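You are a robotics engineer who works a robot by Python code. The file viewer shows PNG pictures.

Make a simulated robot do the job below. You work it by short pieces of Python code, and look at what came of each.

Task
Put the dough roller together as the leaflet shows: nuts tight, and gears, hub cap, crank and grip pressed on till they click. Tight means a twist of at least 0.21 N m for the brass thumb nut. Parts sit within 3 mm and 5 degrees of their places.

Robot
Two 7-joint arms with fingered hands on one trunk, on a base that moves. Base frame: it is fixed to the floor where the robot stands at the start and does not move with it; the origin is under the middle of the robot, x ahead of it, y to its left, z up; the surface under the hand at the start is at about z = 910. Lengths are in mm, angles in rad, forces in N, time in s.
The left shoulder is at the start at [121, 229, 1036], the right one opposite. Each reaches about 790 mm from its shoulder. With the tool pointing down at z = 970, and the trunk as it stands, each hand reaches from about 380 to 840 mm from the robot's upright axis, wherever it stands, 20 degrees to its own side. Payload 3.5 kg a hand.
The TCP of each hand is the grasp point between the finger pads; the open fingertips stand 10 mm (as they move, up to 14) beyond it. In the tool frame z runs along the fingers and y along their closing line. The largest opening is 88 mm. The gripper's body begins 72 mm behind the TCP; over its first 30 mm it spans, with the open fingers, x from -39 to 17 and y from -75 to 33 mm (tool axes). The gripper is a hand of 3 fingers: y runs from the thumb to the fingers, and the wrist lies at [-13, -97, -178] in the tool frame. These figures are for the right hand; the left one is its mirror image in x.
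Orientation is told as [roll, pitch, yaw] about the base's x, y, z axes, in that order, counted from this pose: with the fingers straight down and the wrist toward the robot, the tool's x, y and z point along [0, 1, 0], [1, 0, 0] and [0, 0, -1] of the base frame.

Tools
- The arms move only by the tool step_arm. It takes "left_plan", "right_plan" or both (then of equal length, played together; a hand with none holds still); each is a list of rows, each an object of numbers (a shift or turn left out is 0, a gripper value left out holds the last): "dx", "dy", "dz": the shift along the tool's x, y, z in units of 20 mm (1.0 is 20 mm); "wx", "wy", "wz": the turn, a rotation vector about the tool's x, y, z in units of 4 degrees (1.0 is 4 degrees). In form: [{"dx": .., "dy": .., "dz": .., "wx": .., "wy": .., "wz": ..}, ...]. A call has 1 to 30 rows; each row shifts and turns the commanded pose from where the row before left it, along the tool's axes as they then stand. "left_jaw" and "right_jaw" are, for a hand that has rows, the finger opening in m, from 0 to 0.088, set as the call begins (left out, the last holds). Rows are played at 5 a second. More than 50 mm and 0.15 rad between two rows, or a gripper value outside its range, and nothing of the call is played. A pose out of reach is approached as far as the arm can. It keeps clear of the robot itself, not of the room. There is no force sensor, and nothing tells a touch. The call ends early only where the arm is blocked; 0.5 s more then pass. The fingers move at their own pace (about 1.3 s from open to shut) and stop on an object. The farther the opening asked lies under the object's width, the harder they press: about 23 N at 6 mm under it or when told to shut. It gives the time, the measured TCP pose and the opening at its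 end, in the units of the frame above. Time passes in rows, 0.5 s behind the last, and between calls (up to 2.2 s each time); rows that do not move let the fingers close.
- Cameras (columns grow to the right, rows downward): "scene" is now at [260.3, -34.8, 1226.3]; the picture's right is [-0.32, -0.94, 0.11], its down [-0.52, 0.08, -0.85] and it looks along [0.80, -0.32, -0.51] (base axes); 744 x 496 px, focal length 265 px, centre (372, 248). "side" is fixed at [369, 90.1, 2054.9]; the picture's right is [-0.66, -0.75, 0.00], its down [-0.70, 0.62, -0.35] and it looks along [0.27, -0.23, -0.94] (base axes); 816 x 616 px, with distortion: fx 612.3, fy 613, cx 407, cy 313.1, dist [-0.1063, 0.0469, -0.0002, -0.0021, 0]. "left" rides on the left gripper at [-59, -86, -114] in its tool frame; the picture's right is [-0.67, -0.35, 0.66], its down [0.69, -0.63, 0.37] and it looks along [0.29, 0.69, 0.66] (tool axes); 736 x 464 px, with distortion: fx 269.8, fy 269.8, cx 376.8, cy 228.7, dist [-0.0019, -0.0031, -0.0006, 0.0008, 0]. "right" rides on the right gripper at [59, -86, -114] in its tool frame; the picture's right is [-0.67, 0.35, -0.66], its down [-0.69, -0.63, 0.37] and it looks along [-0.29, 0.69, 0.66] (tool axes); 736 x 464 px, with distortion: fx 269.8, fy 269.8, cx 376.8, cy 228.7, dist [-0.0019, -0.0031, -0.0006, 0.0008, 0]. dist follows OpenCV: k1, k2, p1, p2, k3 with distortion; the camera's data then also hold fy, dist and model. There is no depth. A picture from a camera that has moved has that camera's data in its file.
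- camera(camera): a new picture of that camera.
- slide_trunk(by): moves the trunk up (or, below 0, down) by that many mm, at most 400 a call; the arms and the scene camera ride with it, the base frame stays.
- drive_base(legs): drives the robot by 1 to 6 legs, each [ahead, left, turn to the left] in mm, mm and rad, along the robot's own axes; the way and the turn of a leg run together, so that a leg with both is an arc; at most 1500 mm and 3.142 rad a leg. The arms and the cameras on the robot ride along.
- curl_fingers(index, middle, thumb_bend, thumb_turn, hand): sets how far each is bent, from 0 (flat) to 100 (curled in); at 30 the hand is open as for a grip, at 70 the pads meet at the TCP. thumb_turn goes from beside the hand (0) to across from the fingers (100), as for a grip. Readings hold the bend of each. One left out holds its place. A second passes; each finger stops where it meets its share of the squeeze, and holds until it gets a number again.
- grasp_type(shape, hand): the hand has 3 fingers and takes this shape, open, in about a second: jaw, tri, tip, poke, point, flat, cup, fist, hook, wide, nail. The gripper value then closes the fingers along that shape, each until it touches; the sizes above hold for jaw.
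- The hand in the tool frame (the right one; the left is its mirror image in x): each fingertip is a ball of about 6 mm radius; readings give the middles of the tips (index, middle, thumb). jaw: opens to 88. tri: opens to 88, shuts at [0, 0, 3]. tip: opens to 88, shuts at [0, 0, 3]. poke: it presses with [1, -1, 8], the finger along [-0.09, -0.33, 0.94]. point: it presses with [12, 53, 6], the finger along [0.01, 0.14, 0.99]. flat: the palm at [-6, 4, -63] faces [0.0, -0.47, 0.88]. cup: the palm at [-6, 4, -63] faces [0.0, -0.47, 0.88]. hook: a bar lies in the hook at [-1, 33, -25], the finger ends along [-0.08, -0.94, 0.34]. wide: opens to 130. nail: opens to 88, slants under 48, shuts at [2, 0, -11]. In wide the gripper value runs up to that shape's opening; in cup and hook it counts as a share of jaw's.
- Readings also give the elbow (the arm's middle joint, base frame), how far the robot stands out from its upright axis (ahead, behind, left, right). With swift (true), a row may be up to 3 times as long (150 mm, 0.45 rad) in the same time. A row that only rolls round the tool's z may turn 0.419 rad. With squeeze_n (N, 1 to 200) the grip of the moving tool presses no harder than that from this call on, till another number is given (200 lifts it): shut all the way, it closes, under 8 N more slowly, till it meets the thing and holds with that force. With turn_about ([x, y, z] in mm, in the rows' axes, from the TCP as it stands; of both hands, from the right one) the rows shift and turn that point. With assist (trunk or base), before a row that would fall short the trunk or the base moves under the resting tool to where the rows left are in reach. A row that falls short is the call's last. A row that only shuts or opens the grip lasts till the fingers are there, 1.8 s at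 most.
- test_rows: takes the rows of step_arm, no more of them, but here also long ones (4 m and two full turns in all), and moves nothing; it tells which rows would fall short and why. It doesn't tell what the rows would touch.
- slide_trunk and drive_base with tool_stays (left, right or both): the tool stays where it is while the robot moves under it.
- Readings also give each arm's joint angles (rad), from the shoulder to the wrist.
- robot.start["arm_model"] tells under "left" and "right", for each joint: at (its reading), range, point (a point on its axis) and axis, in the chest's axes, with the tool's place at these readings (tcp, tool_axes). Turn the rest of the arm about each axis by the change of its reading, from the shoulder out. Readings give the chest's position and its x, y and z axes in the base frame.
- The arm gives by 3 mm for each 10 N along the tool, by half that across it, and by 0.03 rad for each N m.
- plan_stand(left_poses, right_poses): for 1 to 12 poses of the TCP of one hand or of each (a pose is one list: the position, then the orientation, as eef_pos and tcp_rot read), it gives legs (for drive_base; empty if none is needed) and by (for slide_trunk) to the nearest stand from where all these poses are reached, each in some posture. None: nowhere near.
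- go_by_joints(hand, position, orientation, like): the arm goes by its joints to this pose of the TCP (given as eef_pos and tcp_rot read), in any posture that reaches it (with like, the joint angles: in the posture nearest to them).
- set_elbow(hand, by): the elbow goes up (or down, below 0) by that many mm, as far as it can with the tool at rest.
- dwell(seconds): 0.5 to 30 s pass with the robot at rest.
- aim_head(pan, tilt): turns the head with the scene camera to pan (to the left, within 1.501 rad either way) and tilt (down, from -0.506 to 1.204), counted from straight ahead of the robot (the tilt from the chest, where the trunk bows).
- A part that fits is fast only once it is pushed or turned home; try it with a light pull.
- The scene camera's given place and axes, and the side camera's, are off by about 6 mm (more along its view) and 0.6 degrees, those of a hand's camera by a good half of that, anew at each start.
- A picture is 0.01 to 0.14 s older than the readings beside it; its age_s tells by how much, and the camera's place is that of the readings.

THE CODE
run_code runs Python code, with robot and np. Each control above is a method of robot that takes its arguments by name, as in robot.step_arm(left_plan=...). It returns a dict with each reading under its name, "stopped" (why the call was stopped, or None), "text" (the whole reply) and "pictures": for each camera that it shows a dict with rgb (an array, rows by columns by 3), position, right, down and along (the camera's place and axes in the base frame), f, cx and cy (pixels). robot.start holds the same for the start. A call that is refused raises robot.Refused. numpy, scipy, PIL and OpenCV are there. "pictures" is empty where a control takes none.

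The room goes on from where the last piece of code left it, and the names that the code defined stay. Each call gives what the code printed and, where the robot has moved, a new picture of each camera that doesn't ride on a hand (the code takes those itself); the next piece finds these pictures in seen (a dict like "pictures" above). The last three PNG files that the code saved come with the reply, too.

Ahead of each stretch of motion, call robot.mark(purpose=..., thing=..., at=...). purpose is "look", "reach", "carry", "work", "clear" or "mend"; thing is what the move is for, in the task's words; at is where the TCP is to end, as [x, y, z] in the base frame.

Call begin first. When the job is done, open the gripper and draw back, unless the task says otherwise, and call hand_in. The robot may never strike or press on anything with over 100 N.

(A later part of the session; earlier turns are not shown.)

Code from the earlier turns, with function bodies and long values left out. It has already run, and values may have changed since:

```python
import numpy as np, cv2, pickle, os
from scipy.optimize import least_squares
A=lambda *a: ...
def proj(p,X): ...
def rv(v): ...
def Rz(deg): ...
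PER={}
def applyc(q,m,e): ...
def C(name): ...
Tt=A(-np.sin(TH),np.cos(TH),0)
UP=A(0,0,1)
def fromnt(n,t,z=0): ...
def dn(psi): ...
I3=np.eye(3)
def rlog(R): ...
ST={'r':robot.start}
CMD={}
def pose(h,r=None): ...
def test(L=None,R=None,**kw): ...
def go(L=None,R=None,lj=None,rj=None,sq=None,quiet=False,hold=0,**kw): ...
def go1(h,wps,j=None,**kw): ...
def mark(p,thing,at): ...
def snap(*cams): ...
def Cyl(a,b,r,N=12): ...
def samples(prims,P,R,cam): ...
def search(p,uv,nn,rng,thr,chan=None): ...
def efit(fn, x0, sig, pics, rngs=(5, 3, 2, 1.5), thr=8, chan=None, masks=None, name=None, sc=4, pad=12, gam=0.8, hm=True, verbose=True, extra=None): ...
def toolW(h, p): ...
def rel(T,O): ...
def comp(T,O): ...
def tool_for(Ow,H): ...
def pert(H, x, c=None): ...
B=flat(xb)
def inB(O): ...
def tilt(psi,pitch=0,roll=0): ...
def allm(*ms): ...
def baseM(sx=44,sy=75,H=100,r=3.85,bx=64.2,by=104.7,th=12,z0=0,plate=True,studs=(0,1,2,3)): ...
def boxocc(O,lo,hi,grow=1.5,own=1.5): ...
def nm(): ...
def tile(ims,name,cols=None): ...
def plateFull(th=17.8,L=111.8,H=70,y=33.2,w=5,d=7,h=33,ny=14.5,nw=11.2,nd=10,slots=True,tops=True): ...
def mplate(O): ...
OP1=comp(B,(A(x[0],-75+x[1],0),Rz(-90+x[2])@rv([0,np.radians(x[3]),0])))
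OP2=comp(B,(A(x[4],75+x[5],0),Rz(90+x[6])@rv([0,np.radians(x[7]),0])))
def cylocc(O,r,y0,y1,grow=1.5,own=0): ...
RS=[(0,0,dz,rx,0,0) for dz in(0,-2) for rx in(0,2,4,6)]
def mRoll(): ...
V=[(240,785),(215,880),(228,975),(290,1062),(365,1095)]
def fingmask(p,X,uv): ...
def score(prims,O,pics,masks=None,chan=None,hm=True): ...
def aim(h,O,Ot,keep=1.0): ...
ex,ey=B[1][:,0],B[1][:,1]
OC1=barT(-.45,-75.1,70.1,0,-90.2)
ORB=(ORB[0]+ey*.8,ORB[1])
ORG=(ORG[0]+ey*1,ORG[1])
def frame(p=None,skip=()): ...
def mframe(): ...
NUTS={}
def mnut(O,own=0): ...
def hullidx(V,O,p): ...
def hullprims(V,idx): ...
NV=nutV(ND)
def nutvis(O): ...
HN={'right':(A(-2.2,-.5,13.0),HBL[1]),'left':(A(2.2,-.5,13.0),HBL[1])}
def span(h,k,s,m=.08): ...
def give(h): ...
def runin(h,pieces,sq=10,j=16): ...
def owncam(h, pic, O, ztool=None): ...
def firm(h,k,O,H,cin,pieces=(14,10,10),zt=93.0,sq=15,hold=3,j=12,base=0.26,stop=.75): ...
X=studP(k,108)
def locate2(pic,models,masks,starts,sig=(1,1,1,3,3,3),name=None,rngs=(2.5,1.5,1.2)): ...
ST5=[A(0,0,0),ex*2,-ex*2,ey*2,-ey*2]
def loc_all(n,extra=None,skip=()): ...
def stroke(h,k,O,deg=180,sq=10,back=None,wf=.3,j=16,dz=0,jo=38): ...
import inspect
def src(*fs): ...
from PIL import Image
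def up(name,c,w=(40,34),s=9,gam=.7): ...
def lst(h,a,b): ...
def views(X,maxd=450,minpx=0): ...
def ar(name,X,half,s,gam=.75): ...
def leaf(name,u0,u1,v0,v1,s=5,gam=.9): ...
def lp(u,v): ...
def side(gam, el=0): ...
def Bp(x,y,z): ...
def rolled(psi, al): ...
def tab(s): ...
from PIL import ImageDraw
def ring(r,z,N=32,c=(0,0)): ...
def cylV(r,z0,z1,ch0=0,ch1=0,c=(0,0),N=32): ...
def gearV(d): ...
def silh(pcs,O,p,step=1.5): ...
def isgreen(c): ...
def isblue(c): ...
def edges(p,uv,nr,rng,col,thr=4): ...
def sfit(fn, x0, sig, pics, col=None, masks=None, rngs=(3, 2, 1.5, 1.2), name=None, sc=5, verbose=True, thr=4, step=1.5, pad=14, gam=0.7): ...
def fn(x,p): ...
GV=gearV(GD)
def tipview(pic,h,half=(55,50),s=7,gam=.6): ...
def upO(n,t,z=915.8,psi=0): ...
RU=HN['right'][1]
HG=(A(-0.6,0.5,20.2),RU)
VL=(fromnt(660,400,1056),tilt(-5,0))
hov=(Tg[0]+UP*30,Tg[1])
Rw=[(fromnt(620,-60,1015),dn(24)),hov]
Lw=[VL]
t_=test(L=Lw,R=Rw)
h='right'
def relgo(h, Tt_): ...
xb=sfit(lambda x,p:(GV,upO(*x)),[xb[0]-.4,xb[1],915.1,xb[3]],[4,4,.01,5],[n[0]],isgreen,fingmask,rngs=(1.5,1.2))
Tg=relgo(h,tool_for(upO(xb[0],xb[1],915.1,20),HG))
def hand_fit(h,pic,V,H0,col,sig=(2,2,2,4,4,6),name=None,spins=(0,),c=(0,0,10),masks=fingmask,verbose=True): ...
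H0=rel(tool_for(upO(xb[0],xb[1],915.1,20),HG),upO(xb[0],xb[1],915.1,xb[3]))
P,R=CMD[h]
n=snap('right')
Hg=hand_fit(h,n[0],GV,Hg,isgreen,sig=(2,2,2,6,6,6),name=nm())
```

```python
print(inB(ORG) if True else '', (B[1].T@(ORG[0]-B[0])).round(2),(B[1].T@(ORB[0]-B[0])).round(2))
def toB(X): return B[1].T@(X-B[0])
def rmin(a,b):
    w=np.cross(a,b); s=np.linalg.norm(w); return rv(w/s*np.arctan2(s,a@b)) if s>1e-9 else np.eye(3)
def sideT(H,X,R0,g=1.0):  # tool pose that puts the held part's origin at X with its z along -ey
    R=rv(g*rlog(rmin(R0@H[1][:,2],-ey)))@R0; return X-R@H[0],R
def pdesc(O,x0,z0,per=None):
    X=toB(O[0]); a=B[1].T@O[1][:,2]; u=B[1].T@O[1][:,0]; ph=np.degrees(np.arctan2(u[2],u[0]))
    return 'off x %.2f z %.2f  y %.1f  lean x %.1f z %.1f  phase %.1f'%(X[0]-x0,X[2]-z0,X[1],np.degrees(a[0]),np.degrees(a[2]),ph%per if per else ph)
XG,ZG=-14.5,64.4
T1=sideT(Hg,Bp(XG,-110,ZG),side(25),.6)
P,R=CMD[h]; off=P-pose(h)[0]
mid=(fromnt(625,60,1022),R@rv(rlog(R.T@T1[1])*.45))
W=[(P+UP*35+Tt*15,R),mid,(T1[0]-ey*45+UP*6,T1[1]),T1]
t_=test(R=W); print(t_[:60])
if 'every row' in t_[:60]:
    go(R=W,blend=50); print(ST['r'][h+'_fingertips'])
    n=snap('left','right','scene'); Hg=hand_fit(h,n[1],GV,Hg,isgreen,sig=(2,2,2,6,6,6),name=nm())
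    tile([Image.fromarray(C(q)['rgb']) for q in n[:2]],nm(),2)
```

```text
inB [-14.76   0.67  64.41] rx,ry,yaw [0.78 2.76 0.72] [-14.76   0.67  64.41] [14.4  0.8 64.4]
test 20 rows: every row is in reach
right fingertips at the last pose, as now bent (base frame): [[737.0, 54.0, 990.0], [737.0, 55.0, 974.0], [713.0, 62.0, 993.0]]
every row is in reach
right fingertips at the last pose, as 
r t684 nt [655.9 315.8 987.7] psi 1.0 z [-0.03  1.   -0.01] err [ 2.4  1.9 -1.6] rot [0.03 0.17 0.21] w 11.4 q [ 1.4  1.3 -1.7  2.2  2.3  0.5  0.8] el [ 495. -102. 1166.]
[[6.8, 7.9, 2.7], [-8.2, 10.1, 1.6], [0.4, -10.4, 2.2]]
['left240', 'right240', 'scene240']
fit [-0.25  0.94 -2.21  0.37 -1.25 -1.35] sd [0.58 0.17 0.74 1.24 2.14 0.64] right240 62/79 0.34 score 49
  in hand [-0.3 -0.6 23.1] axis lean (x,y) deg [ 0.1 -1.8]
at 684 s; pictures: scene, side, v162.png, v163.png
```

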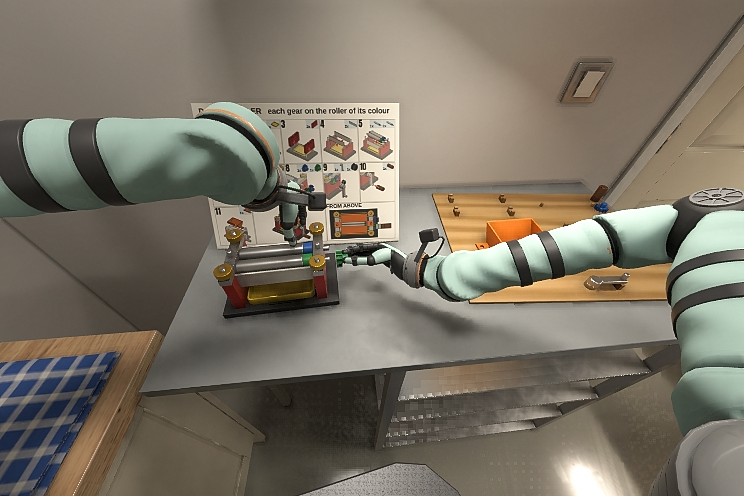

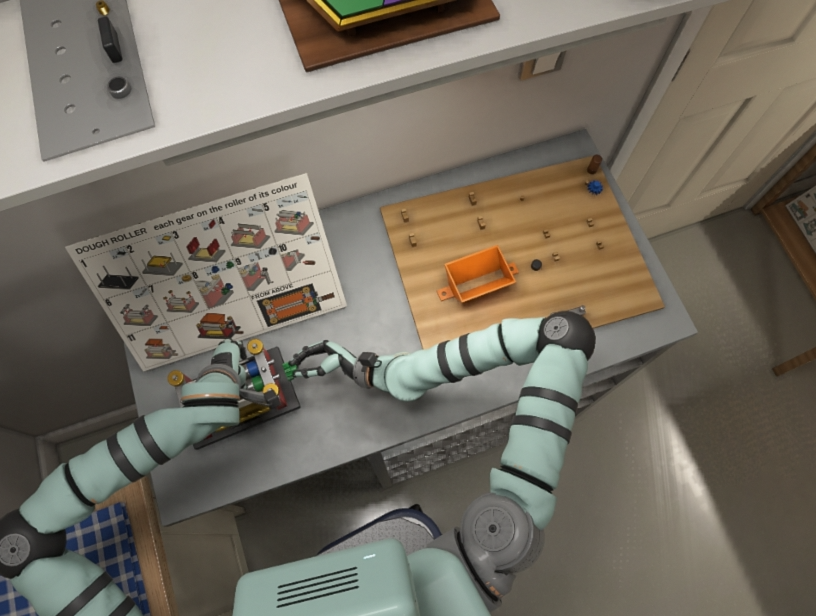

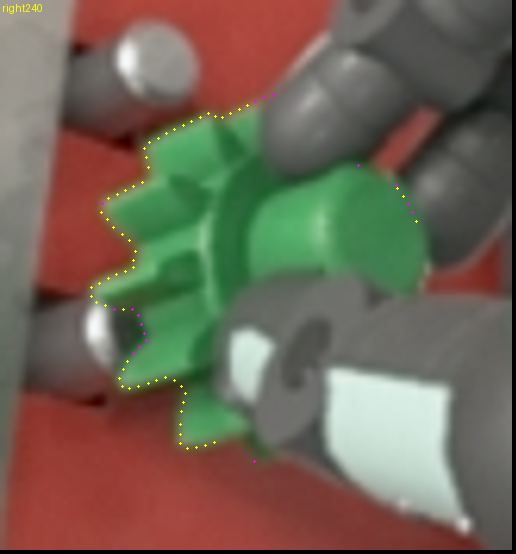

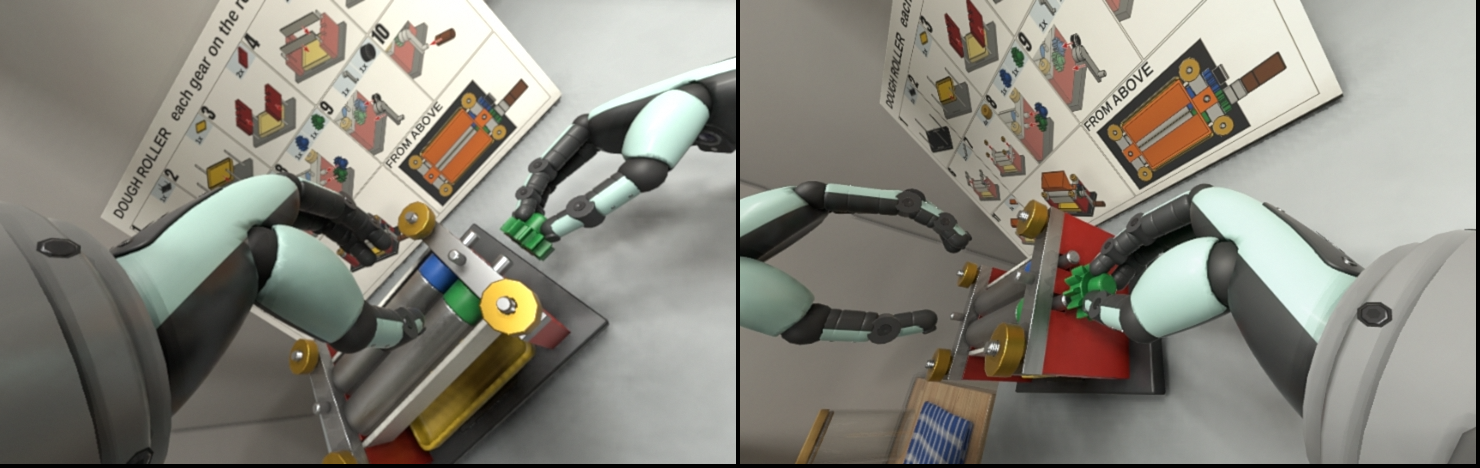

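```python
def mcyl(O,r,z0,z1,own=0): return cylocc((O[0],O[1]@rv([np.pi/2,0,0])),r,z0,z1,grow=1,own=own)
O=comp(pose(h),Hg)
loc_all(n,mcyl(O,17,0,20))
def shaftV(y1=-93.7): return [cylV(5,0,-83.3-y1,0,.8)]
RS=np.c_[ex,UP,-ey]
def shaftO(x,z=64.4): return Bp(x,-83.3,z),RS
def overlay(pics,items,X,half=(60,50),s=6,gam=.65):
    ims=[]
    for q in pics:
        p=C(q); c=proj(p,np.array([X]))[0]; hf=np.array(half)*min(1,190/np.linalg.norm(X-p['position']))**.7; s_=s*half[0]/hf[0]; lo=(c-hf).astype(int).clip(0); hi=(lo+2*hf).astype(int)
        a=(255*(p['rgb'][lo[1]:hi[1],lo[0]:hi[0]]/255.)**gam).astype(np.uint8); im=Image.fromarray(a).resize((int(a.shape[1]*s_),int(a.shape[0]*s_)),Image.BICUBIC); dr=ImageDraw.Draw(im)
        for V,Oo in items:
            if isinstance(V,list): uv=silh(V,Oo,p,1.5)[2]
            else: uv=proj(p,Oo[0]+V@Oo[1].T)
            for u in (uv-lo+.5)*s_: dr.ellipse([u[0]-.8,u[1]-.8,u[0]+.8,u[1]+.8],fill=(255,255,0))
        dr.text((2,2),q,fill=(255,255,0)); ims.append(im)
    tile(ims,nm(),min(len(ims),3) if len(ims)!=4 else 2)
def obj_fit(V,O,pics,col,sig=(3,3,3,4,4,5),c=(0,0,8),masks=fingmask,name=None,starts=((0,0,0),),rngs=(3,2,1.5),verbose=True):
    f=lambda x:comp(O,pert((np.zeros(3),I3),x,A(*c))); best=None
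    for d in starts:
        x=sfit(lambda x,p:(V,f(x)),np.r_[d,np.zeros(6-len(d))],sig,pics,col,masks,rngs=rngs,verbose=False)
        if best is None or sfit.score>best[0]: best=(sfit.score,x)
    return f(sfit(lambda x,p:(V,f(x)),best[1],sig,pics,col,masks,rngs=(1.5,1.2),name=name,verbose=verbose))
ST7=((0,0,0),(2,0,0),(-2,0,0),(0,2,0),(0,-2,0),(0,0,2),(0,0,-2))
O=obj_fit(GV,O,n,isgreen,starts=ST7); print(pdesc(O,-14.76,64.4,30)); print(rel(pose(h),O)[0].round(1))
BARE=np.array([[x_,y_,z_] for x_ in np.arange(-56,57,2.) for y_,z_ in((-84.1,82),(-84.1,70))])
overlay(n,[(GV,O),(shaftV(),shaftO(-14.76)),(shaftV(),shaftO(14.4)),(ring(4.2,10.4),shaftO(-14.76)),(ring(4.2,10.4),shaftO(14.4)),(BARE,B)],Bp(-5,-100,66),(48,48),5.6)
```

```text
Traceback (most recent call last):
  File "code230", line 3, in <module>
    loc_all(n,mcyl(O,17,0,20))
    ~~~~~~~^^^^^^^^^^^^^^^^^^^
  File "code171", line 7, in loc_all
    else: locate2(q,md,ms,ST5)
          ~~~~~~~^^^^^^^^^^^^^
  File "code170", line 7, in locate2
    x=efit(fn,np.r_[s0,0,0,0],np.full(6,50.),[p],rngs=rngs,thr=5,masks=masks,verbose=False,extra=lambda y:y/A(sig))
ValueError: need at least one array to concatenate
at 684 s; pictures: none, as the robot has not moved
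```

```python
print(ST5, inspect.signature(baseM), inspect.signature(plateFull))
SHX={'g':-14.76,'b':14.4}
SHP=[Cyl(A(x_,-84.5,64.4),A(x_,-92.7,64.4),5,6) for x_ in SHX.values()]
print(SHP[0][:2] if isinstance(SHP[0],list) else SHP[0])
def loc3(pic,extra=(),shafts='gb',sig=(1,1,1,3,3,3),name=None,rngs=(3,2,1.5,1.2),starts=None):
    PER[pic]=np.zeros(6); p=C(pic); c=p['position']
    ms=frame(skip=list(NUTS))+[(baseM(),*B)]
    for s_ in shafts:
        q=SHP['gb'.index(s_)]; ms.append((q if isinstance(q,list) else [q],*B))
    masks=allm(mframe(),mRoll(),*[mnut(o,own=2) for o in NUTS.values()],fingmask,*extra)
    def fn(x,p):
        dR=rv(-x[3:]/1000); return [(pr,c+dR@(P-c-x[:3]),dR@R) for pr,P,R in ms+nuts]
    nuts=[(hullprims(NV,hullidx(NV,NUTS[k_],p)),*NUTS[k_]) for k_ in('FR','BR')]
    res=[]
    for s0 in starts or ST5:
        x=efit(fn,np.r_[s0,0,0,0],np.full(6,50.),[p],rngs=rngs,thr=5,masks=masks,hm=False,verbose=False,extra=lambda y:y/A(sig))
        PER[pic]=x.copy(); sc_=sum(score(pr,(P,R),[pic],masks,hm=False) for pr,P,R in ms+nuts); PER[pic]=np.zeros(6); res.append((sc_,x))
    res.sort(key=lambda r:-r[0]); x=res[0][1]
    if name: efit(fn,x,sig,[p],rngs=(1.2,),thr=5,masks=masks,hm=False,name=name,sc=4); print([round(r[0]) for r in res])
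    PER[pic]=x.copy(); return x
for q in n: print(q,loc3(q,[mcyl(O,17,0,20)],name=nm()).round(1))
```

```text
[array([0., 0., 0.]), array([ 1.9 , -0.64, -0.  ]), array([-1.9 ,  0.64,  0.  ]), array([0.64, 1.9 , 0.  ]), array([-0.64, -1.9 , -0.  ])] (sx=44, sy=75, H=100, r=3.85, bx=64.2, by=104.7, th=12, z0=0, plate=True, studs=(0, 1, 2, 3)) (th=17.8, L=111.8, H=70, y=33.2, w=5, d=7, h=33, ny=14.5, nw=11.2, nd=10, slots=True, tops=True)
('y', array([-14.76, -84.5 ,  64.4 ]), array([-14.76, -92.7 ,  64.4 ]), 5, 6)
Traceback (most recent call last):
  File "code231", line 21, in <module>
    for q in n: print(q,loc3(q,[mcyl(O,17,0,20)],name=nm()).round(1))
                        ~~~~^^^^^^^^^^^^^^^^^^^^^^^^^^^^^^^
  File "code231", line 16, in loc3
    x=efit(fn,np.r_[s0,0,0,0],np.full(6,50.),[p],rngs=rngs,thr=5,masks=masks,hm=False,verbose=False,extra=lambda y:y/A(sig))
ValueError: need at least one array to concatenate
at 684 s; pictures: none, as the robot has not moved
```

```python
p=C('left240'); ms=frame(skip=list(NUTS))
X=np.vstack([samples(pr,P,R,p['position'])[0] for pr,P,R in ms]); V=np.concatenate([samples(pr,P,R,p['position'])[2] for pr,P,R in ms]); uv=proj(p,X)
print(len(X),V.sum())
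for nme,m in dict(frame=mframe(),roll=mRoll(),fing=fingmask,gear=mcyl(O,17,0,20),**{k_:mnut(o,own=2) for k_,o in NUTS.items()}).items(): print(nme,m(p,X,uv).sum())
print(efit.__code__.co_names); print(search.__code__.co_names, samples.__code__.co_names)
try: print(efit(lambda x,p:[(pr,P+x,R) for pr,P,R in ms],np.zeros(3),[1,1,1],[p],rngs=(2,),hm=False))
except Exception as e:
    import traceback; traceback.print_exc()
```

```text
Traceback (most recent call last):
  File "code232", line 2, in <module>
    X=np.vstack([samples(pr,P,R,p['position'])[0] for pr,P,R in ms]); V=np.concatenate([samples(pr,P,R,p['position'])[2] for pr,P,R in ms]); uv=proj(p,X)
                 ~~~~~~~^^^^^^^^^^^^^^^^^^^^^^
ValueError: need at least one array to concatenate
at 684 s; pictures: none, as the robot has not moved
```

```python
frame0=frame
def frame(p=None,skip=()): return [m for m in frame0(p,skip) if len(m[0])]
for q in n: print(q,loc3(q,[mcyl(O,17,0,20)],name=nm() if q!=n[2] else None).round(1))
def shaftV(y1=-93.7): return [cylV(5,0,-83.3-y1,0,.8)]
RS=np.c_[ex,UP,-ey]
def shaftO(x,z=64.4): return Bp(x,-83.3,z),RS
def overlay(pics,items,X,half=(60,50),s=6,gam=.65):
    ims=[]
    for q in pics:
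        p=C(q); c=proj(p,np.array([X]))[0]; hf=np.array(half)*min(1,190/np.linalg.norm(X-p['position']))**.7; s_=s*half[0]/hf[0]; lo=(c-hf).astype(int).clip(0); hi=(lo+2*hf).astype(int)
        a=(255*(p['rgb'][lo[1]:hi[1],lo[0]:hi[0]]/255.)**gam).astype(np.uint8); im=Image.fromarray(a).resize((int(a.shape[1]*s_),int(a.shape[0]*s_)),Image.BICUBIC); dr=ImageDraw.Draw(im)
        for V,Oo in items:
            if isinstance(V,list): uv=silh(V,Oo,p,1.5)[2]
            else: uv=proj(p,Oo[0]+V@Oo[1].T)
            for u in (uv-lo+.5)*s_: dr.ellipse([u[0]-.8,u[1]-.8,u[0]+.8,u[1]+.8],fill=(255,255,0))
        dr.text((2,2),q,fill=(255,255,0)); ims.append(im)
    tile(ims,nm(),min(len(ims),3) if len(ims)!=4 else 2)
def obj_fit(V,O,pics,col,sig=(3,3,3,4,4,5),c=(0,0,8),masks=fingmask,name=None,starts=((0,0,0),),rngs=(3,2,1.5),verbose=True):
    f=lambda x:comp(O,pert((np.zeros(3),I3),x,A(*c))); best=None
    for d in starts:
        x=sfit(lambda x,p:(V,f(x)),np.r_[d,np.zeros(6-len(d))],sig,pics,col,masks,rngs=rngs,verbose=False)
        if best is None or sfit.score>best[0]: best=(sfit.score,x)
    return f(sfit(lambda x,p:(V,f(x)),best[1],sig,pics,col,masks,rngs=(1.5,1.2),name=name,verbose=verbose))
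ST7=((0,0,0),(2,0,0),(-2,0,0),(0,2,0),(0,-2,0),(0,0,2),(0,0,-2))
O=obj_fit(GV,O,n,isgreen,starts=ST7); print(pdesc(O,-14.76,64.4,30)); print(rel(pose(h),O)[0].round(1))
BARE=np.array([[x_,y_,z_] for x_ in np.arange(-56,57,2.) for y_,z_ in((-84.1,82),(-84.1,70))])
overlay(n,[(GV,O),(shaftV(),shaftO(-14.76)),(shaftV(),shaftO(14.4)),(ring(4.2,10.4),shaftO(-14.76)),(ring(4.2,10.4),shaftO(14.4)),(BARE,B)],Bp(-5,-100,66),(48,48),5.6)
```

```text
fit [ 1.05  1.27  1.03  0.58  3.87 -4.81] sd [0.15 0.16 0.14 0.83 0.75 0.72]  left240 268/527 0.32
[227, 226, 188, 160, 157]
left240 [ 0.9  1.2  0.9  0.6  3.1 -4. ]
fit [-0.79  1.61 -1.39 -1.42  4.83 -5.38] sd [0.15 0.21 0.19 0.68 0.78 0.52]  right240 345/682 0.40
[231, 222, 215, 199, 183]
right240 [-0.8  1.9 -1.3 -2.2  3.6 -5.3]
scene240 [-0.2  0.3 -0.1  2.3  0.3 -1.1]
fit [-0.79 -1.81  0.96  1.27  0.44 -0.19] sd [0.09 0.05 0.05 0.28 0.34 0.32] left240 75/119 0.30 right240 69/87 0.34 scene240 50/55 0.35 score 154
off x 1.57 z -1.32  y -107.0  lean x -0.4 z -1.2  phase 14.9
[-1.6 -1.9 22.1]
at 684 s; pictures: v165.png, v166.png, v167.png
```

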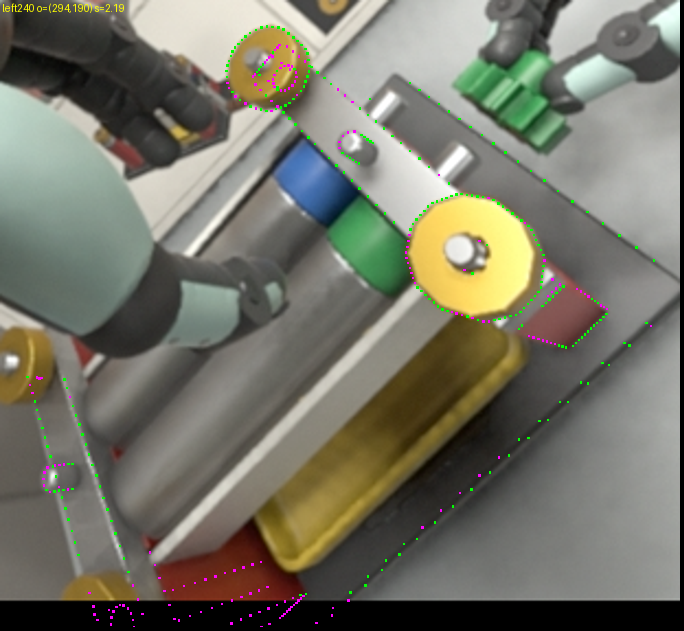

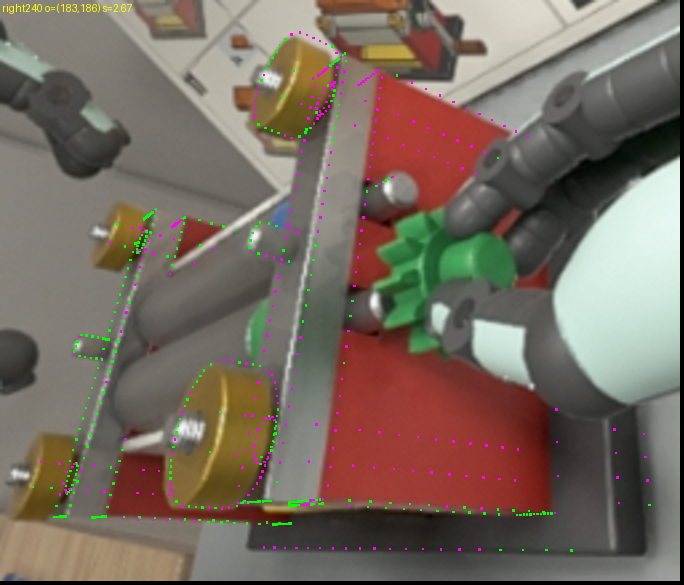

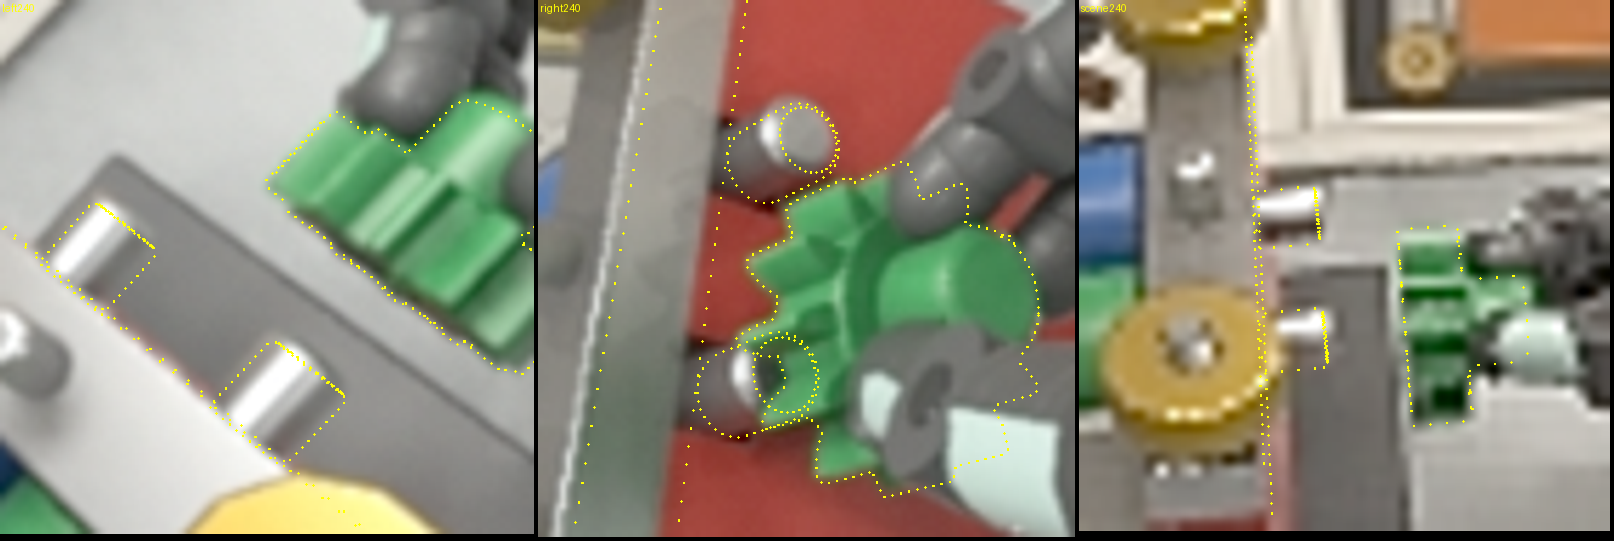

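```python
def isred(c): return np.clip(((c[...,0]-c[...,1])/(c[...,0]+12)-.28)/.15,0,1)*np.clip((c[...,2]/(c[...,1]+3)-.55)/.15,0,1)
def isbrass(c): return np.clip(((c[...,0]-c[...,2])/(c[...,0]+c[...,2]+10)-.2)/.12,0,1)*(c[...,0]<1.75*c[...,1])*(c[...,0]>c[...,1])
def notred(c): return 1-isred(c)
def boxV(lo,hi): return np.array([[x,y,z] for x in(lo[0],hi[0]) for y in(lo[1],hi[1]) for z in(lo[2],hi[2])],float)
def bfit(items,x0,sig,pics,csig=(1.5,1.5,1.5,3,3,3),rngs=(3,2,1.5,1.2),name=None,verbose=True,view=None,keep=True):
    # items: dicts(fn(x)->(pieces,pose), col, mask, w, only(prefixes)); every picture's camera may shift and turn a little
    ps=[]; c0=[]
    for q in pics:
        sv=PER.get(q,np.zeros(6)).copy(); PER[q]=np.zeros(6); ps.append(dict(C(q))); PER[q]=sv; c0.append(sv)
    x0=np.array(x0,float); sig=np.array(sig,float); fr=sig>0; nx=fr.sum(); x=x0.copy(); cam=np.array(c0)
    cs=np.array([A(csig)*(A(.5,.5,.5,.8,.8,.8) if p['name'].startswith('scene') else 1) for p in ps])
    def mv(O,p,c): dR=rv(-c[3:]/1000); return p['position']+dR@(O[0]-p['position']-c[:3]),dR@O[1]
    def obs(rng):
        D=[]
        for i,p in enumerate(ps):
            PER[p['name']]=cam[i].copy(); pp=C(p['name'])
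            for j,it in enumerate(items):
                if it.get('only') and not p['name'].startswith(it['only']): continue
                pcs,O=it['fn'](x); I,F,uv,nr=silh(pcs,mv(O,p,cam[i]),p,it.get('step',1.5)); V=np.vstack(pcs); X=O[0]+(V[I[:,0]]*(1-F)+V[I[:,1]]*F)@O[1].T
                d,ok=edges(p,uv,nr,min(rng,it.get('rng',9)),it.get('col'),it.get('thr',4)); vv=fingmask(pp,X,uv) if it.get('fm',True) else np.ones(len(uv),bool)
                if it.get('mask'): vv&=it['mask'](pp,X,uv)
                D.append((i,j,I,F,uv,nr,d,ok&vv,vv))
        return D
    for rng in rngs:
        D=obs(rng); c_=max(.45,rng/4)
        def res(y):
            xx=x.copy(); xx[fr]=y[:nx]; cc=y[nx:].reshape(-1,6); G=[it['fn'](xx) for it in items]; G=[(np.vstack(pcs),O) for pcs,O in G]; r=[]
            for i,j,I,F,uv,nr,d,ok,vv in D:
                if not ok.any(): continue
                V,O=G[j]; O=mv(O,ps[i],cc[i]); X=O[0]+(V[I[ok,0]]*(1-F[ok])+V[I[ok,1]]*F[ok])@O[1].T
                e=((proj(ps[i],X)-uv[ok])*nr[ok]).sum(1)-d[ok]; r.append(items[j].get('w',1)*np.sign(e)*c_*np.sqrt(np.log1p((e/c_)**2))/.5)
            return np.concatenate(r+[(xx-x0)[fr]/sig[fr],(cc/cs).ravel()])
        so=least_squares(res,np.r_[x[fr],cam.ravel()],max_nfev=8); x[fr]=so.x[:nx]; cam=so.x[nx:].reshape(-1,6)
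    D=obs(1.2); bfit.score=sum((np.exp(-(q[6]/.6)**2)*q[7]).sum() for q in D)
    if not keep:
        for q,c in zip(pics,c0): PER[q]=c
    if verbose:
        sd=np.zeros(len(x)); sd[fr]=np.sqrt(np.diag(np.linalg.inv(so.jac.T@so.jac)))[:nx]; print('fit',x.round(2),'\n sd',sd.round(2),'score %.0f'%bfit.score)
        for i,p in enumerate(ps): print('  ',p['name'],cam[i].round(1),' '.join('%d/%d'%(q[7].sum(),q[8].sum()) for q in D if q[0]==i))
    if name:
        ims=[]
        for i,p in enumerate(ps):
            Di=[q for q in D if q[0]==i]; X,half=view; dist=np.linalg.norm(X-p['position']); c=proj(p,np.array([X]))[0]; hf=half*270/dist; s_=275/hf; lo=(c-hf).astype(int).clip(0); hi=(lo+2*hf).astype(int)
            a=(255*(p['rgb'][lo[1]:hi[1],lo[0]:hi[0]]/255.)**.65).astype(np.uint8); im=Image.fromarray(a).resize((int(a.shape[1]*s_),int(a.shape[0]*s_)),Image.BICUBIC); dr=ImageDraw.Draw(im)
            for q in Di:
                for u,o,v in zip((q[4]-lo+.5)*s_,q[7],q[8]):
                    if v: dr.ellipse([u[0]-.8,u[1]-.8,u[0]+.8,u[1]+.8],fill=(255,255,0) if o else (255,0,255))
            dr.text((2,2),p['name'],fill=(255,255,0)); ims.append(im)
        tile(ims,name,min(3,len(ims)))
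    return x
print(toB(OP1[0]).round(2),toB(OP2[0]).round(2),toB(OC1[0]).round(2),[toB(o[0]).round(2) for o in NUTS.values()])
# static parameters: shaft g (x,z,yend), shaft b (x,z,yend), plate (y, x0, x1, z0, z1), nut FR dxyz, nut BR dxyz, base (x0,x1,y0)
S0=A(-14.76,64.4,-93.7, 14.4,64.4,-93.7, -83.6,-56,55.4,0,70, 0,0,0, 0,0,0, -64.2,64.2,-104.7)
SS=A(.5,.5,1, .5,.5,1, .6,.6,.6,.3,.3, .4,.4,.4, .4,.4,.4, .5,.5,.5)
mbarR=boxocc(OC1,(-9,-56,0),(9,56,12)); mplR=mplate(OP1 if toB(OP1[0])[1]<0 else OP2)
def isdark(c): return np.clip((105-c.mean(-1))/30,0,1)
def statics(get,occ=(),shafts='gb'):
    sh=lambda i:(lambda x:([cylV(5,-8,-83.3-get(x)[i+2],0,1.0)],(Bp(get(x)[i],-83.3,get(x)[i+1]),RS)))
    out_=lambda p,X,uv:(X-B[0])@ey<-85
    ms=allm(out_,mbarR,mnut(NUTS['FR']),*occ); it=[]
    for s_,i in(('g',0),('b',3)):
        if s_ in shafts: it+=[dict(fn=sh(i),col=notred,mask=ms,only='right',w=1.5,step=1.),dict(fn=sh(i),mask=ms,only='left',rng=1.3,w=1,step=1.)]
    it.append(dict(fn=lambda x:([boxV((get(x)[7],get(x)[6],get(x)[9]),(get(x)[8],get(x)[6]+.05,get(x)[10]))],B),col=isred,only='right',step=3,w=.7,mask=allm(*occ) if occ else None))
    it.append(dict(fn=lambda x:([boxV((get(x)[7],get(x)[6],get(x)[9]),(get(x)[8],get(x)[6]+17.4,get(x)[10]))],B),col=isred,only=('left','scene'),step=3,w=.7,mask=allm(mnut(NUTS['FR']),*occ)))
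    for k_,i in(('FR',11),('BR',14)): it.append(dict(fn=lambda x,k_=k_,i=i:([NV],(NUTS[k_][0]+B[1]@get(x)[i:i+3],NUTS[k_][1])),col=isbrass,step=2.5,w=.8))
    for k_ in('FL','BL'): it.append(dict(fn=lambda x,k_=k_:([NV],NUTS[k_]),col=isbrass,step=2.5,w=.5))
    it.append(dict(fn=lambda x:([boxV((get(x)[17],get(x)[19],-11.5),(get(x)[18],104.7,0))],B),col=isdark,step=4,w=.5,thr=10,mask=allm(mframe(),mRoll(),*occ)))
    return it
def part_item(V,O,col,i0=0,c=(0,0,8),**kw): return dict(fn=lambda x:(V,comp(O,pert((np.zeros(3),I3),x[i0:i0+6],A(*c)))),col=col,**kw)
pics=['left240','right240','scene240','right233','right236']
for q in pics[3:]: loc3(q)
occ=[mcyl(O,17,0,20)]
its=statics(lambda x:x[6:],occ)+[part_item(GV,O,isgreen,only=('left240','right240','scene240'))]
x=bfit(its,np.r_[np.zeros(6),S0],np.r_[3,3,3,4,4,5,SS],pics,name=nm(),view=(Bp(-5,-90,66),62))
O2=its[-1]['fn'](x)[1]; S1=x[6:]; print(pdesc(O2,S1[0],S1[1],30))
```

```text
[  0.21 -74.19   0.  ] [-0.01 75.35  0.  ] [ -0.45 -75.1   70.1 ] [array([-43.92, -74.71,  83.29]), array([ 44.83, -74.33,  82.92]), array([43.89, 75.63, 83.16]), array([-44.34,  75.09,  83.08])]
fit [   2.1    -0.43    0.42   -0.02    0.55    0.01  -13.86   64.24  -94.5    16.01   64.24  -94.78  -83.25  -56.02   56.08    0.47   69.78   -0.08   -0.06
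   -0.04   -0.34   -0.2     0.25  -64.71   64.25 -104.97] 
 sd [0.21 0.16 0.2  0.32 0.47 0.33 0.19 0.24 0.2  0.19 0.19 0.21 0.21 0.19 0.27 0.22 0.16 0.16 0.2  0.17 0.21 0.2  0.19 0.26 0.39 0.22] score 969
   left240 [ 0.8  1.1  0.9 -0.8  2.9 -1. ] 42/43 22/38 18/103 52/76 43/48 4/67 18/18 46/116 74/113
   right240 [-0.9 -1.  -2.8  1.8  0.5 -2.4] 0/0 24/36 92/115 38/63 30/44 25/39 18/30 10/49 64/81
   scene240 [-0.1  0.2 -0.1  1.1  0.9  0. ] 20/40 20/21 17/18 23/24 19/20 18/46 48/53
   right233 [-1.6  1.   0.2 -0.6  0.2 -2.3] 17/23 22/27 61/85 43/46 20/27 18/31 22/26 33/77
   right236 [-1.4  1.1  0.2 -0.3  0.9 -2.9] 17/23 22/27 61/85 44/46 22/28 26/34 17/26 35/77
off x 1.79 z -2.91  y -107.4  lean x -0.0 z -1.6  phase 14.9
at 684 s; pictures: v168.png
```

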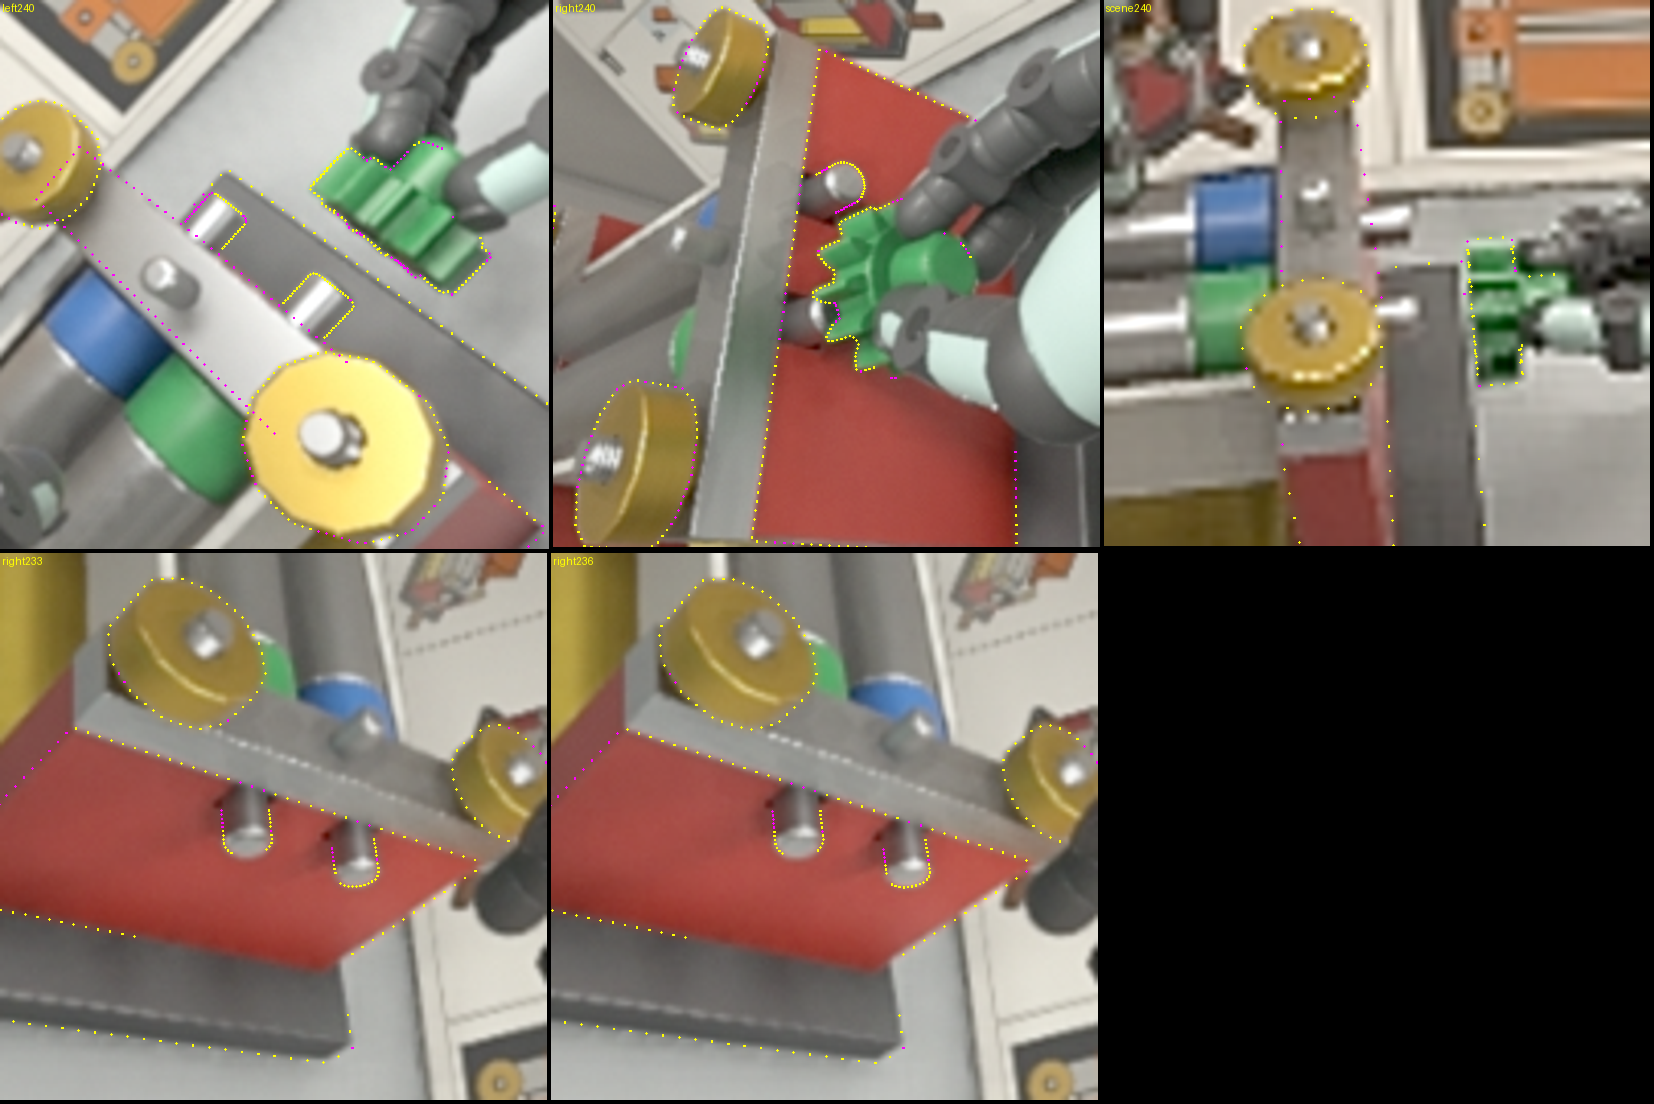

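```python
def shI(x,z,y): return [([cylV(5,0,-83.3-y,0,1.0)],shaftO(x,z)),(ring(4.0,-83.3-y,24),shaftO(x,z))]
overlay(['left240','right240','right233'],shI(*S1[[0,1,2]])+shI(*S1[[3,4,5]]),Bp(0,-90,64),(30,34),9)
overlay(['left240','right240','right233'],[],Bp(0,-90,64),(30,34),9)
```

```text
at 684 s; pictures: v169.png, v170.png
```

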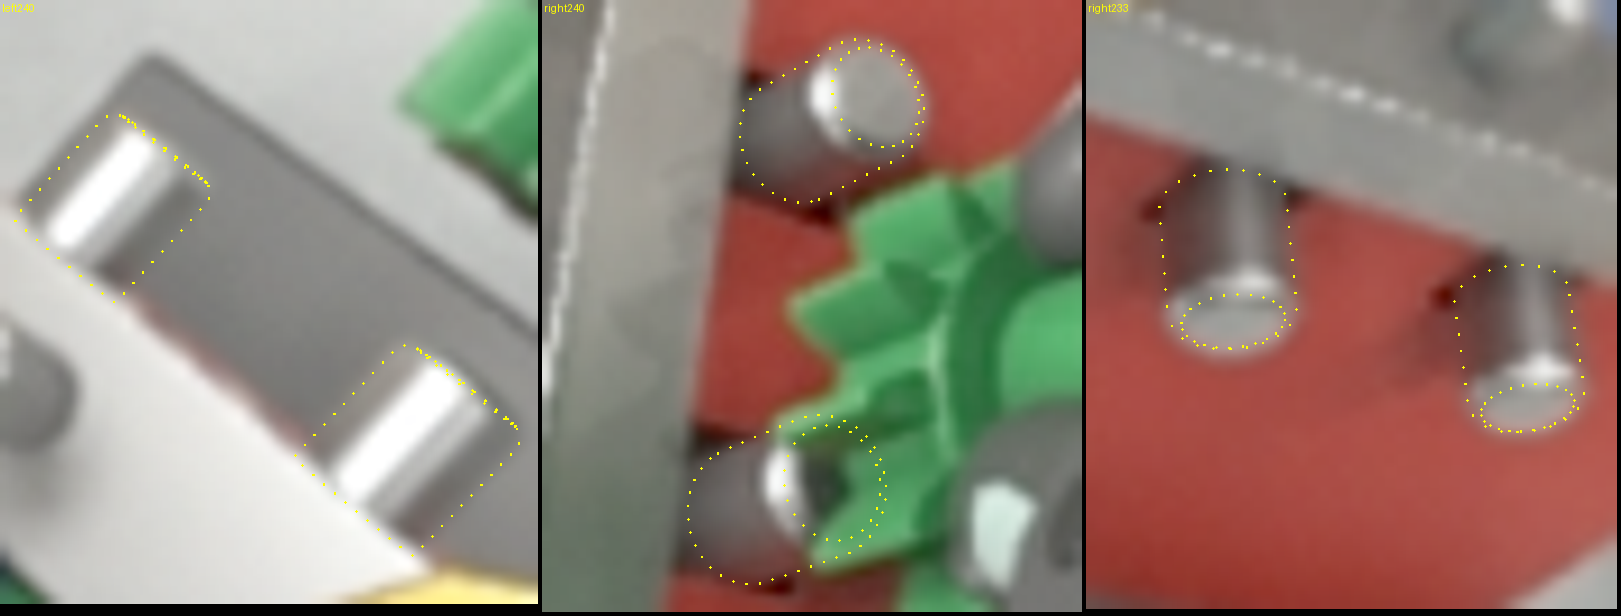

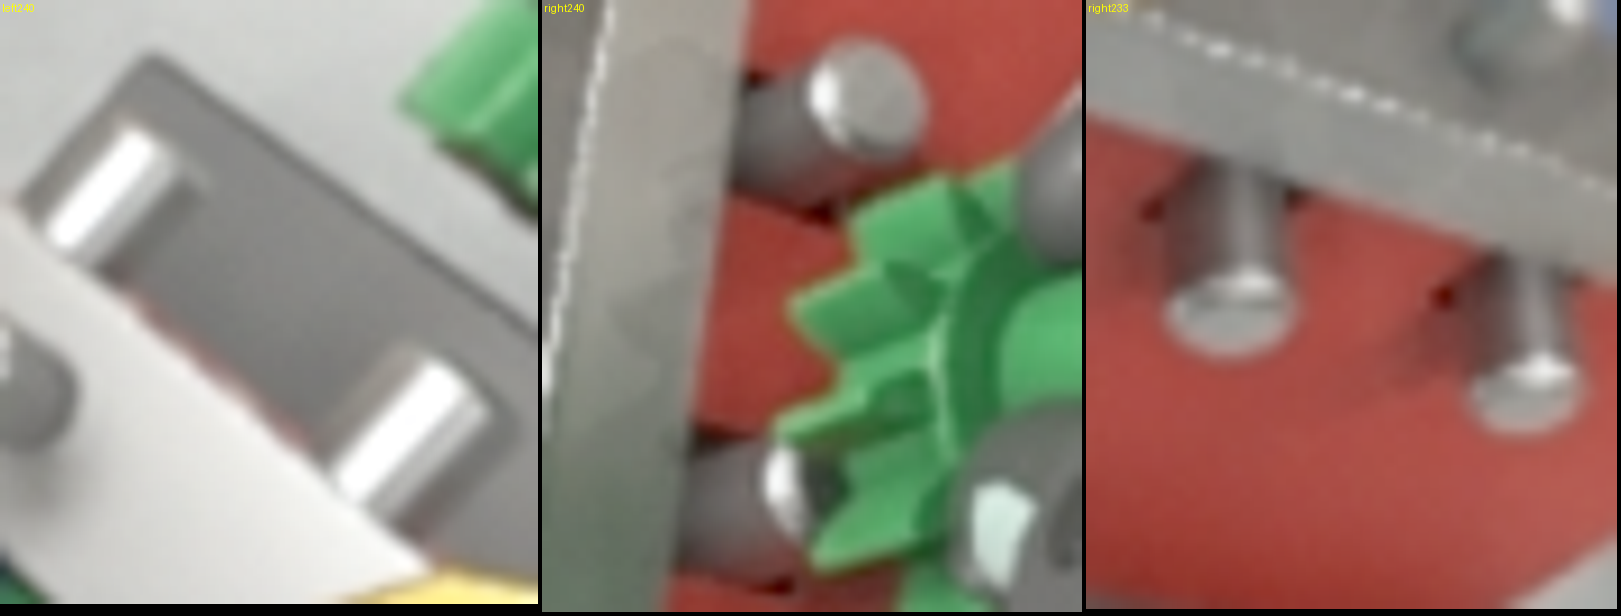

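```python
MOUNT=[]   # parts already on the machine: items for the registration
def pmeas(V,O,col,xz,per=None,shafts='gb',occ=None,cams=('left','right','scene'),n=None,sig=(3,3,3,3,3,4),c=(0,0,8),starts=((0,0,0),),half=55,show=True,init=None,**kw):
    if n is None:
        n=snap(*cams)
        for q in n:
            k_=q.rstrip('0123456789'); PER[q]=LASTPER.get(k_,np.zeros(6)).copy()*(1 if k_!='right' else .7)
    occ=[mcyl(O,17,0,20)] if occ is None else occ
    # cameras first, with a wide search; then the part; then both
    bfit(statics(lambda x:S1,occ+[m['occ'] for m in MOUNT],shafts)+MOUNT,[0.],[1.],n,rngs=(5,3,2),verbose=False)
    best=None
    for d in starts:
        x=sfit(lambda x,p:(V,comp(O,pert((np.zeros(3),I3),x,A(*c)))),np.r_[d,np.zeros(6-len(d))],sig,n,col,allm(fingmask,*([kw['mask']] if 'mask' in kw else [])),rngs=(4,2.5,1.5),verbose=False)
        if best is None or sfit.score>best[0]: best=(sfit.score,x)
    its=statics(lambda x:S1,occ+[m['occ'] for m in MOUNT],shafts)+MOUNT+[part_item(V,O,col,c=c,**kw)]
    x=bfit(its,best[1],sig,n,rngs=(1.5,1.2),name=nm() if show else None,view=(O[0]+O[1]@A(*c),half),verbose=show); O=its[-1]['fn'](x)[1]
    for q in n: LASTPER[q.rstrip('0123456789')]=PER[q].copy()
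    H=rel(pose('right'),O); print(pdesc(O,*xz,per),' in hand',H[0].round(1),np.degrees(-H[1][:2,2]).round(1)); return O,n
LASTPER={q.rstrip('0123456789'):PER[q].copy() for q in n}
def axT(O,X,g=1.0): return X,rv(g*rlog(rmin(O[1][:,2],-ey)))@O[1]
GXZ=(S1[0],S1[1]); BXZ=(S1[3],S1[4]); O=O2
H_=rel(pose(h),O)
go1(h,[aim(h,O,axT(O,Bp(GXZ[0],-96.8,GXZ[1]),.8),.8)],v=5)
O,n=pmeas(GV,comp(pose(h),H_),isgreen,GXZ,30,starts=ST7[:5])
```

```text
r t685 nt [655.  326.9 990.1] psi 0.4 z [-0.03  1.   -0.04] err [ 3.3  2.  -2.2] rot [0.03 0.28 0.22] w 9.1 q [ 1.5  1.2 -1.8  2.2  2.4  0.6  0.8] el [ 504.  -91. 1176.]
['left241', 'right241', 'scene241']
Traceback (most recent call last):
  File "code236", line 23, in <module>
    O,n=pmeas(GV,comp(pose(h),H_),isgreen,GXZ,30,starts=ST7[:5])
        ~~~~~^^^^^^^^^^^^^^^^^^^^^^^^^^^^^^^^^^^^^^^^^^^^^^^^^^^
  File "code236", line 9, in pmeas
    bfit(statics(lambda x:S1,occ+[m['occ'] for m in MOUNT],shafts)+MOUNT,[0.],[1.],n,rngs=(5,3,2),verbose=False)
    ~~~~^^^^^^^^^^^^^^^^^^^^^^^^^^^^^^^^^^^^^^^^^^^^^^^^^^^^^^^^^^^^^^^^^^^^^^^^^^^^^^^^^^^^^^^^^^^^^^^^^^^^^^^^
  File "code234", line 9, in bfit
    sv=PER.get(q,np.zeros(6)).copy(); PER[q]=np.zeros(6); ps.append(dict(C(q))); PER[q]=sv; c0.append(sv)
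                                                                         ~^^^
TypeError: list indices must be integers or slices, not str
at 685 s; pictures: scene, side
```

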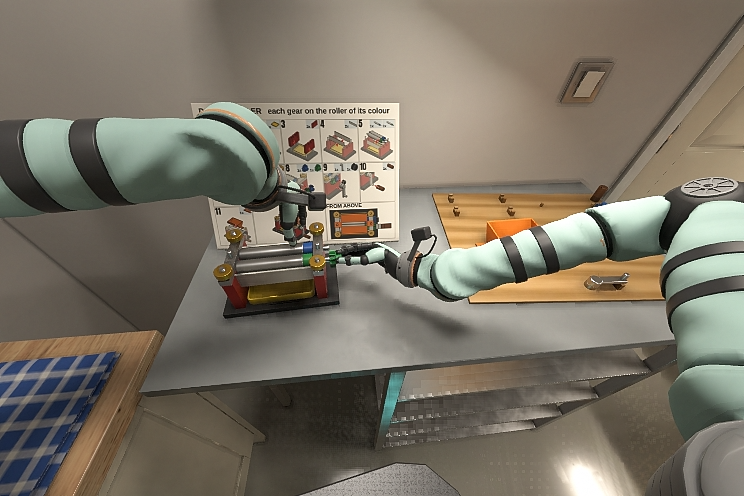

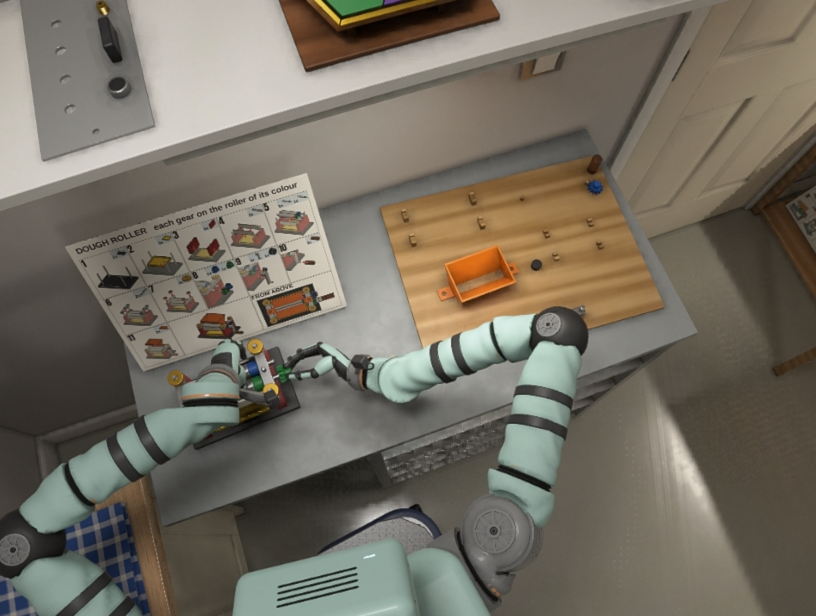

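```python
import dis,gc
ONM=[]
dis.dis(C); dis.dis(applyc)
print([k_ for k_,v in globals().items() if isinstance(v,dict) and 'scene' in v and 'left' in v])
```

```text
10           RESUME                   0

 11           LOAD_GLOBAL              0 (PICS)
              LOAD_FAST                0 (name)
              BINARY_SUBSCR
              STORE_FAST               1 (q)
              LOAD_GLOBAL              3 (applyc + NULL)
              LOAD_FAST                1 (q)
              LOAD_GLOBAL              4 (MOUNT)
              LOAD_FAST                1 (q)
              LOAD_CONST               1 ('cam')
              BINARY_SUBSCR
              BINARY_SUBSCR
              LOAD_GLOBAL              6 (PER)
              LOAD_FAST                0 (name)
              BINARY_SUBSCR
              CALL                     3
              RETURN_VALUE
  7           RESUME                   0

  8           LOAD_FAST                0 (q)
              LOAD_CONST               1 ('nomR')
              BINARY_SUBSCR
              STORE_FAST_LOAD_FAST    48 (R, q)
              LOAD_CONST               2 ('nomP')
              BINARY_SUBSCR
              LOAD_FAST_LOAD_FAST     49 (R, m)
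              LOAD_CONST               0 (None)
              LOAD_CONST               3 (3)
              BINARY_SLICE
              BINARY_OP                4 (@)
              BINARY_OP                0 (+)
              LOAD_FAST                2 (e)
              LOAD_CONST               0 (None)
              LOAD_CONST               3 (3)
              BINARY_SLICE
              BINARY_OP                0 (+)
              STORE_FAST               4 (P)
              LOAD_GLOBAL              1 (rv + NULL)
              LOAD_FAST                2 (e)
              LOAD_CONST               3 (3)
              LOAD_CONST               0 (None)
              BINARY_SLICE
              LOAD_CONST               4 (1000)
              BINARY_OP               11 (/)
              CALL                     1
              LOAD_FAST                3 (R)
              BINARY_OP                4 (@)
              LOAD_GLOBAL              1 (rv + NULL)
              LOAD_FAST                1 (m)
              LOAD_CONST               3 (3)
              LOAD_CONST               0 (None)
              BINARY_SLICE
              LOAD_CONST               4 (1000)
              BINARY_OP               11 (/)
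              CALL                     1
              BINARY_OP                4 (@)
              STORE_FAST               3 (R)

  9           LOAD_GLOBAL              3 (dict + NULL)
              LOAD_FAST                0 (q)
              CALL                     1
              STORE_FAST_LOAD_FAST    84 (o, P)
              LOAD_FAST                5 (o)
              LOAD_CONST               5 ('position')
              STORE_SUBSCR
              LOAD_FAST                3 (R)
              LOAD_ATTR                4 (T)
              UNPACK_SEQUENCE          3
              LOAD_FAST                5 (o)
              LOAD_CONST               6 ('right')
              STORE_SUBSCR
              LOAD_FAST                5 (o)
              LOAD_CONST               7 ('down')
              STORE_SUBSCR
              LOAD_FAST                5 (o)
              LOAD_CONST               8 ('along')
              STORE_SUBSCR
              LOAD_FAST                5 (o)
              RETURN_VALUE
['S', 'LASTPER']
at 685 s; pictures: none, as the robot has not moved
```

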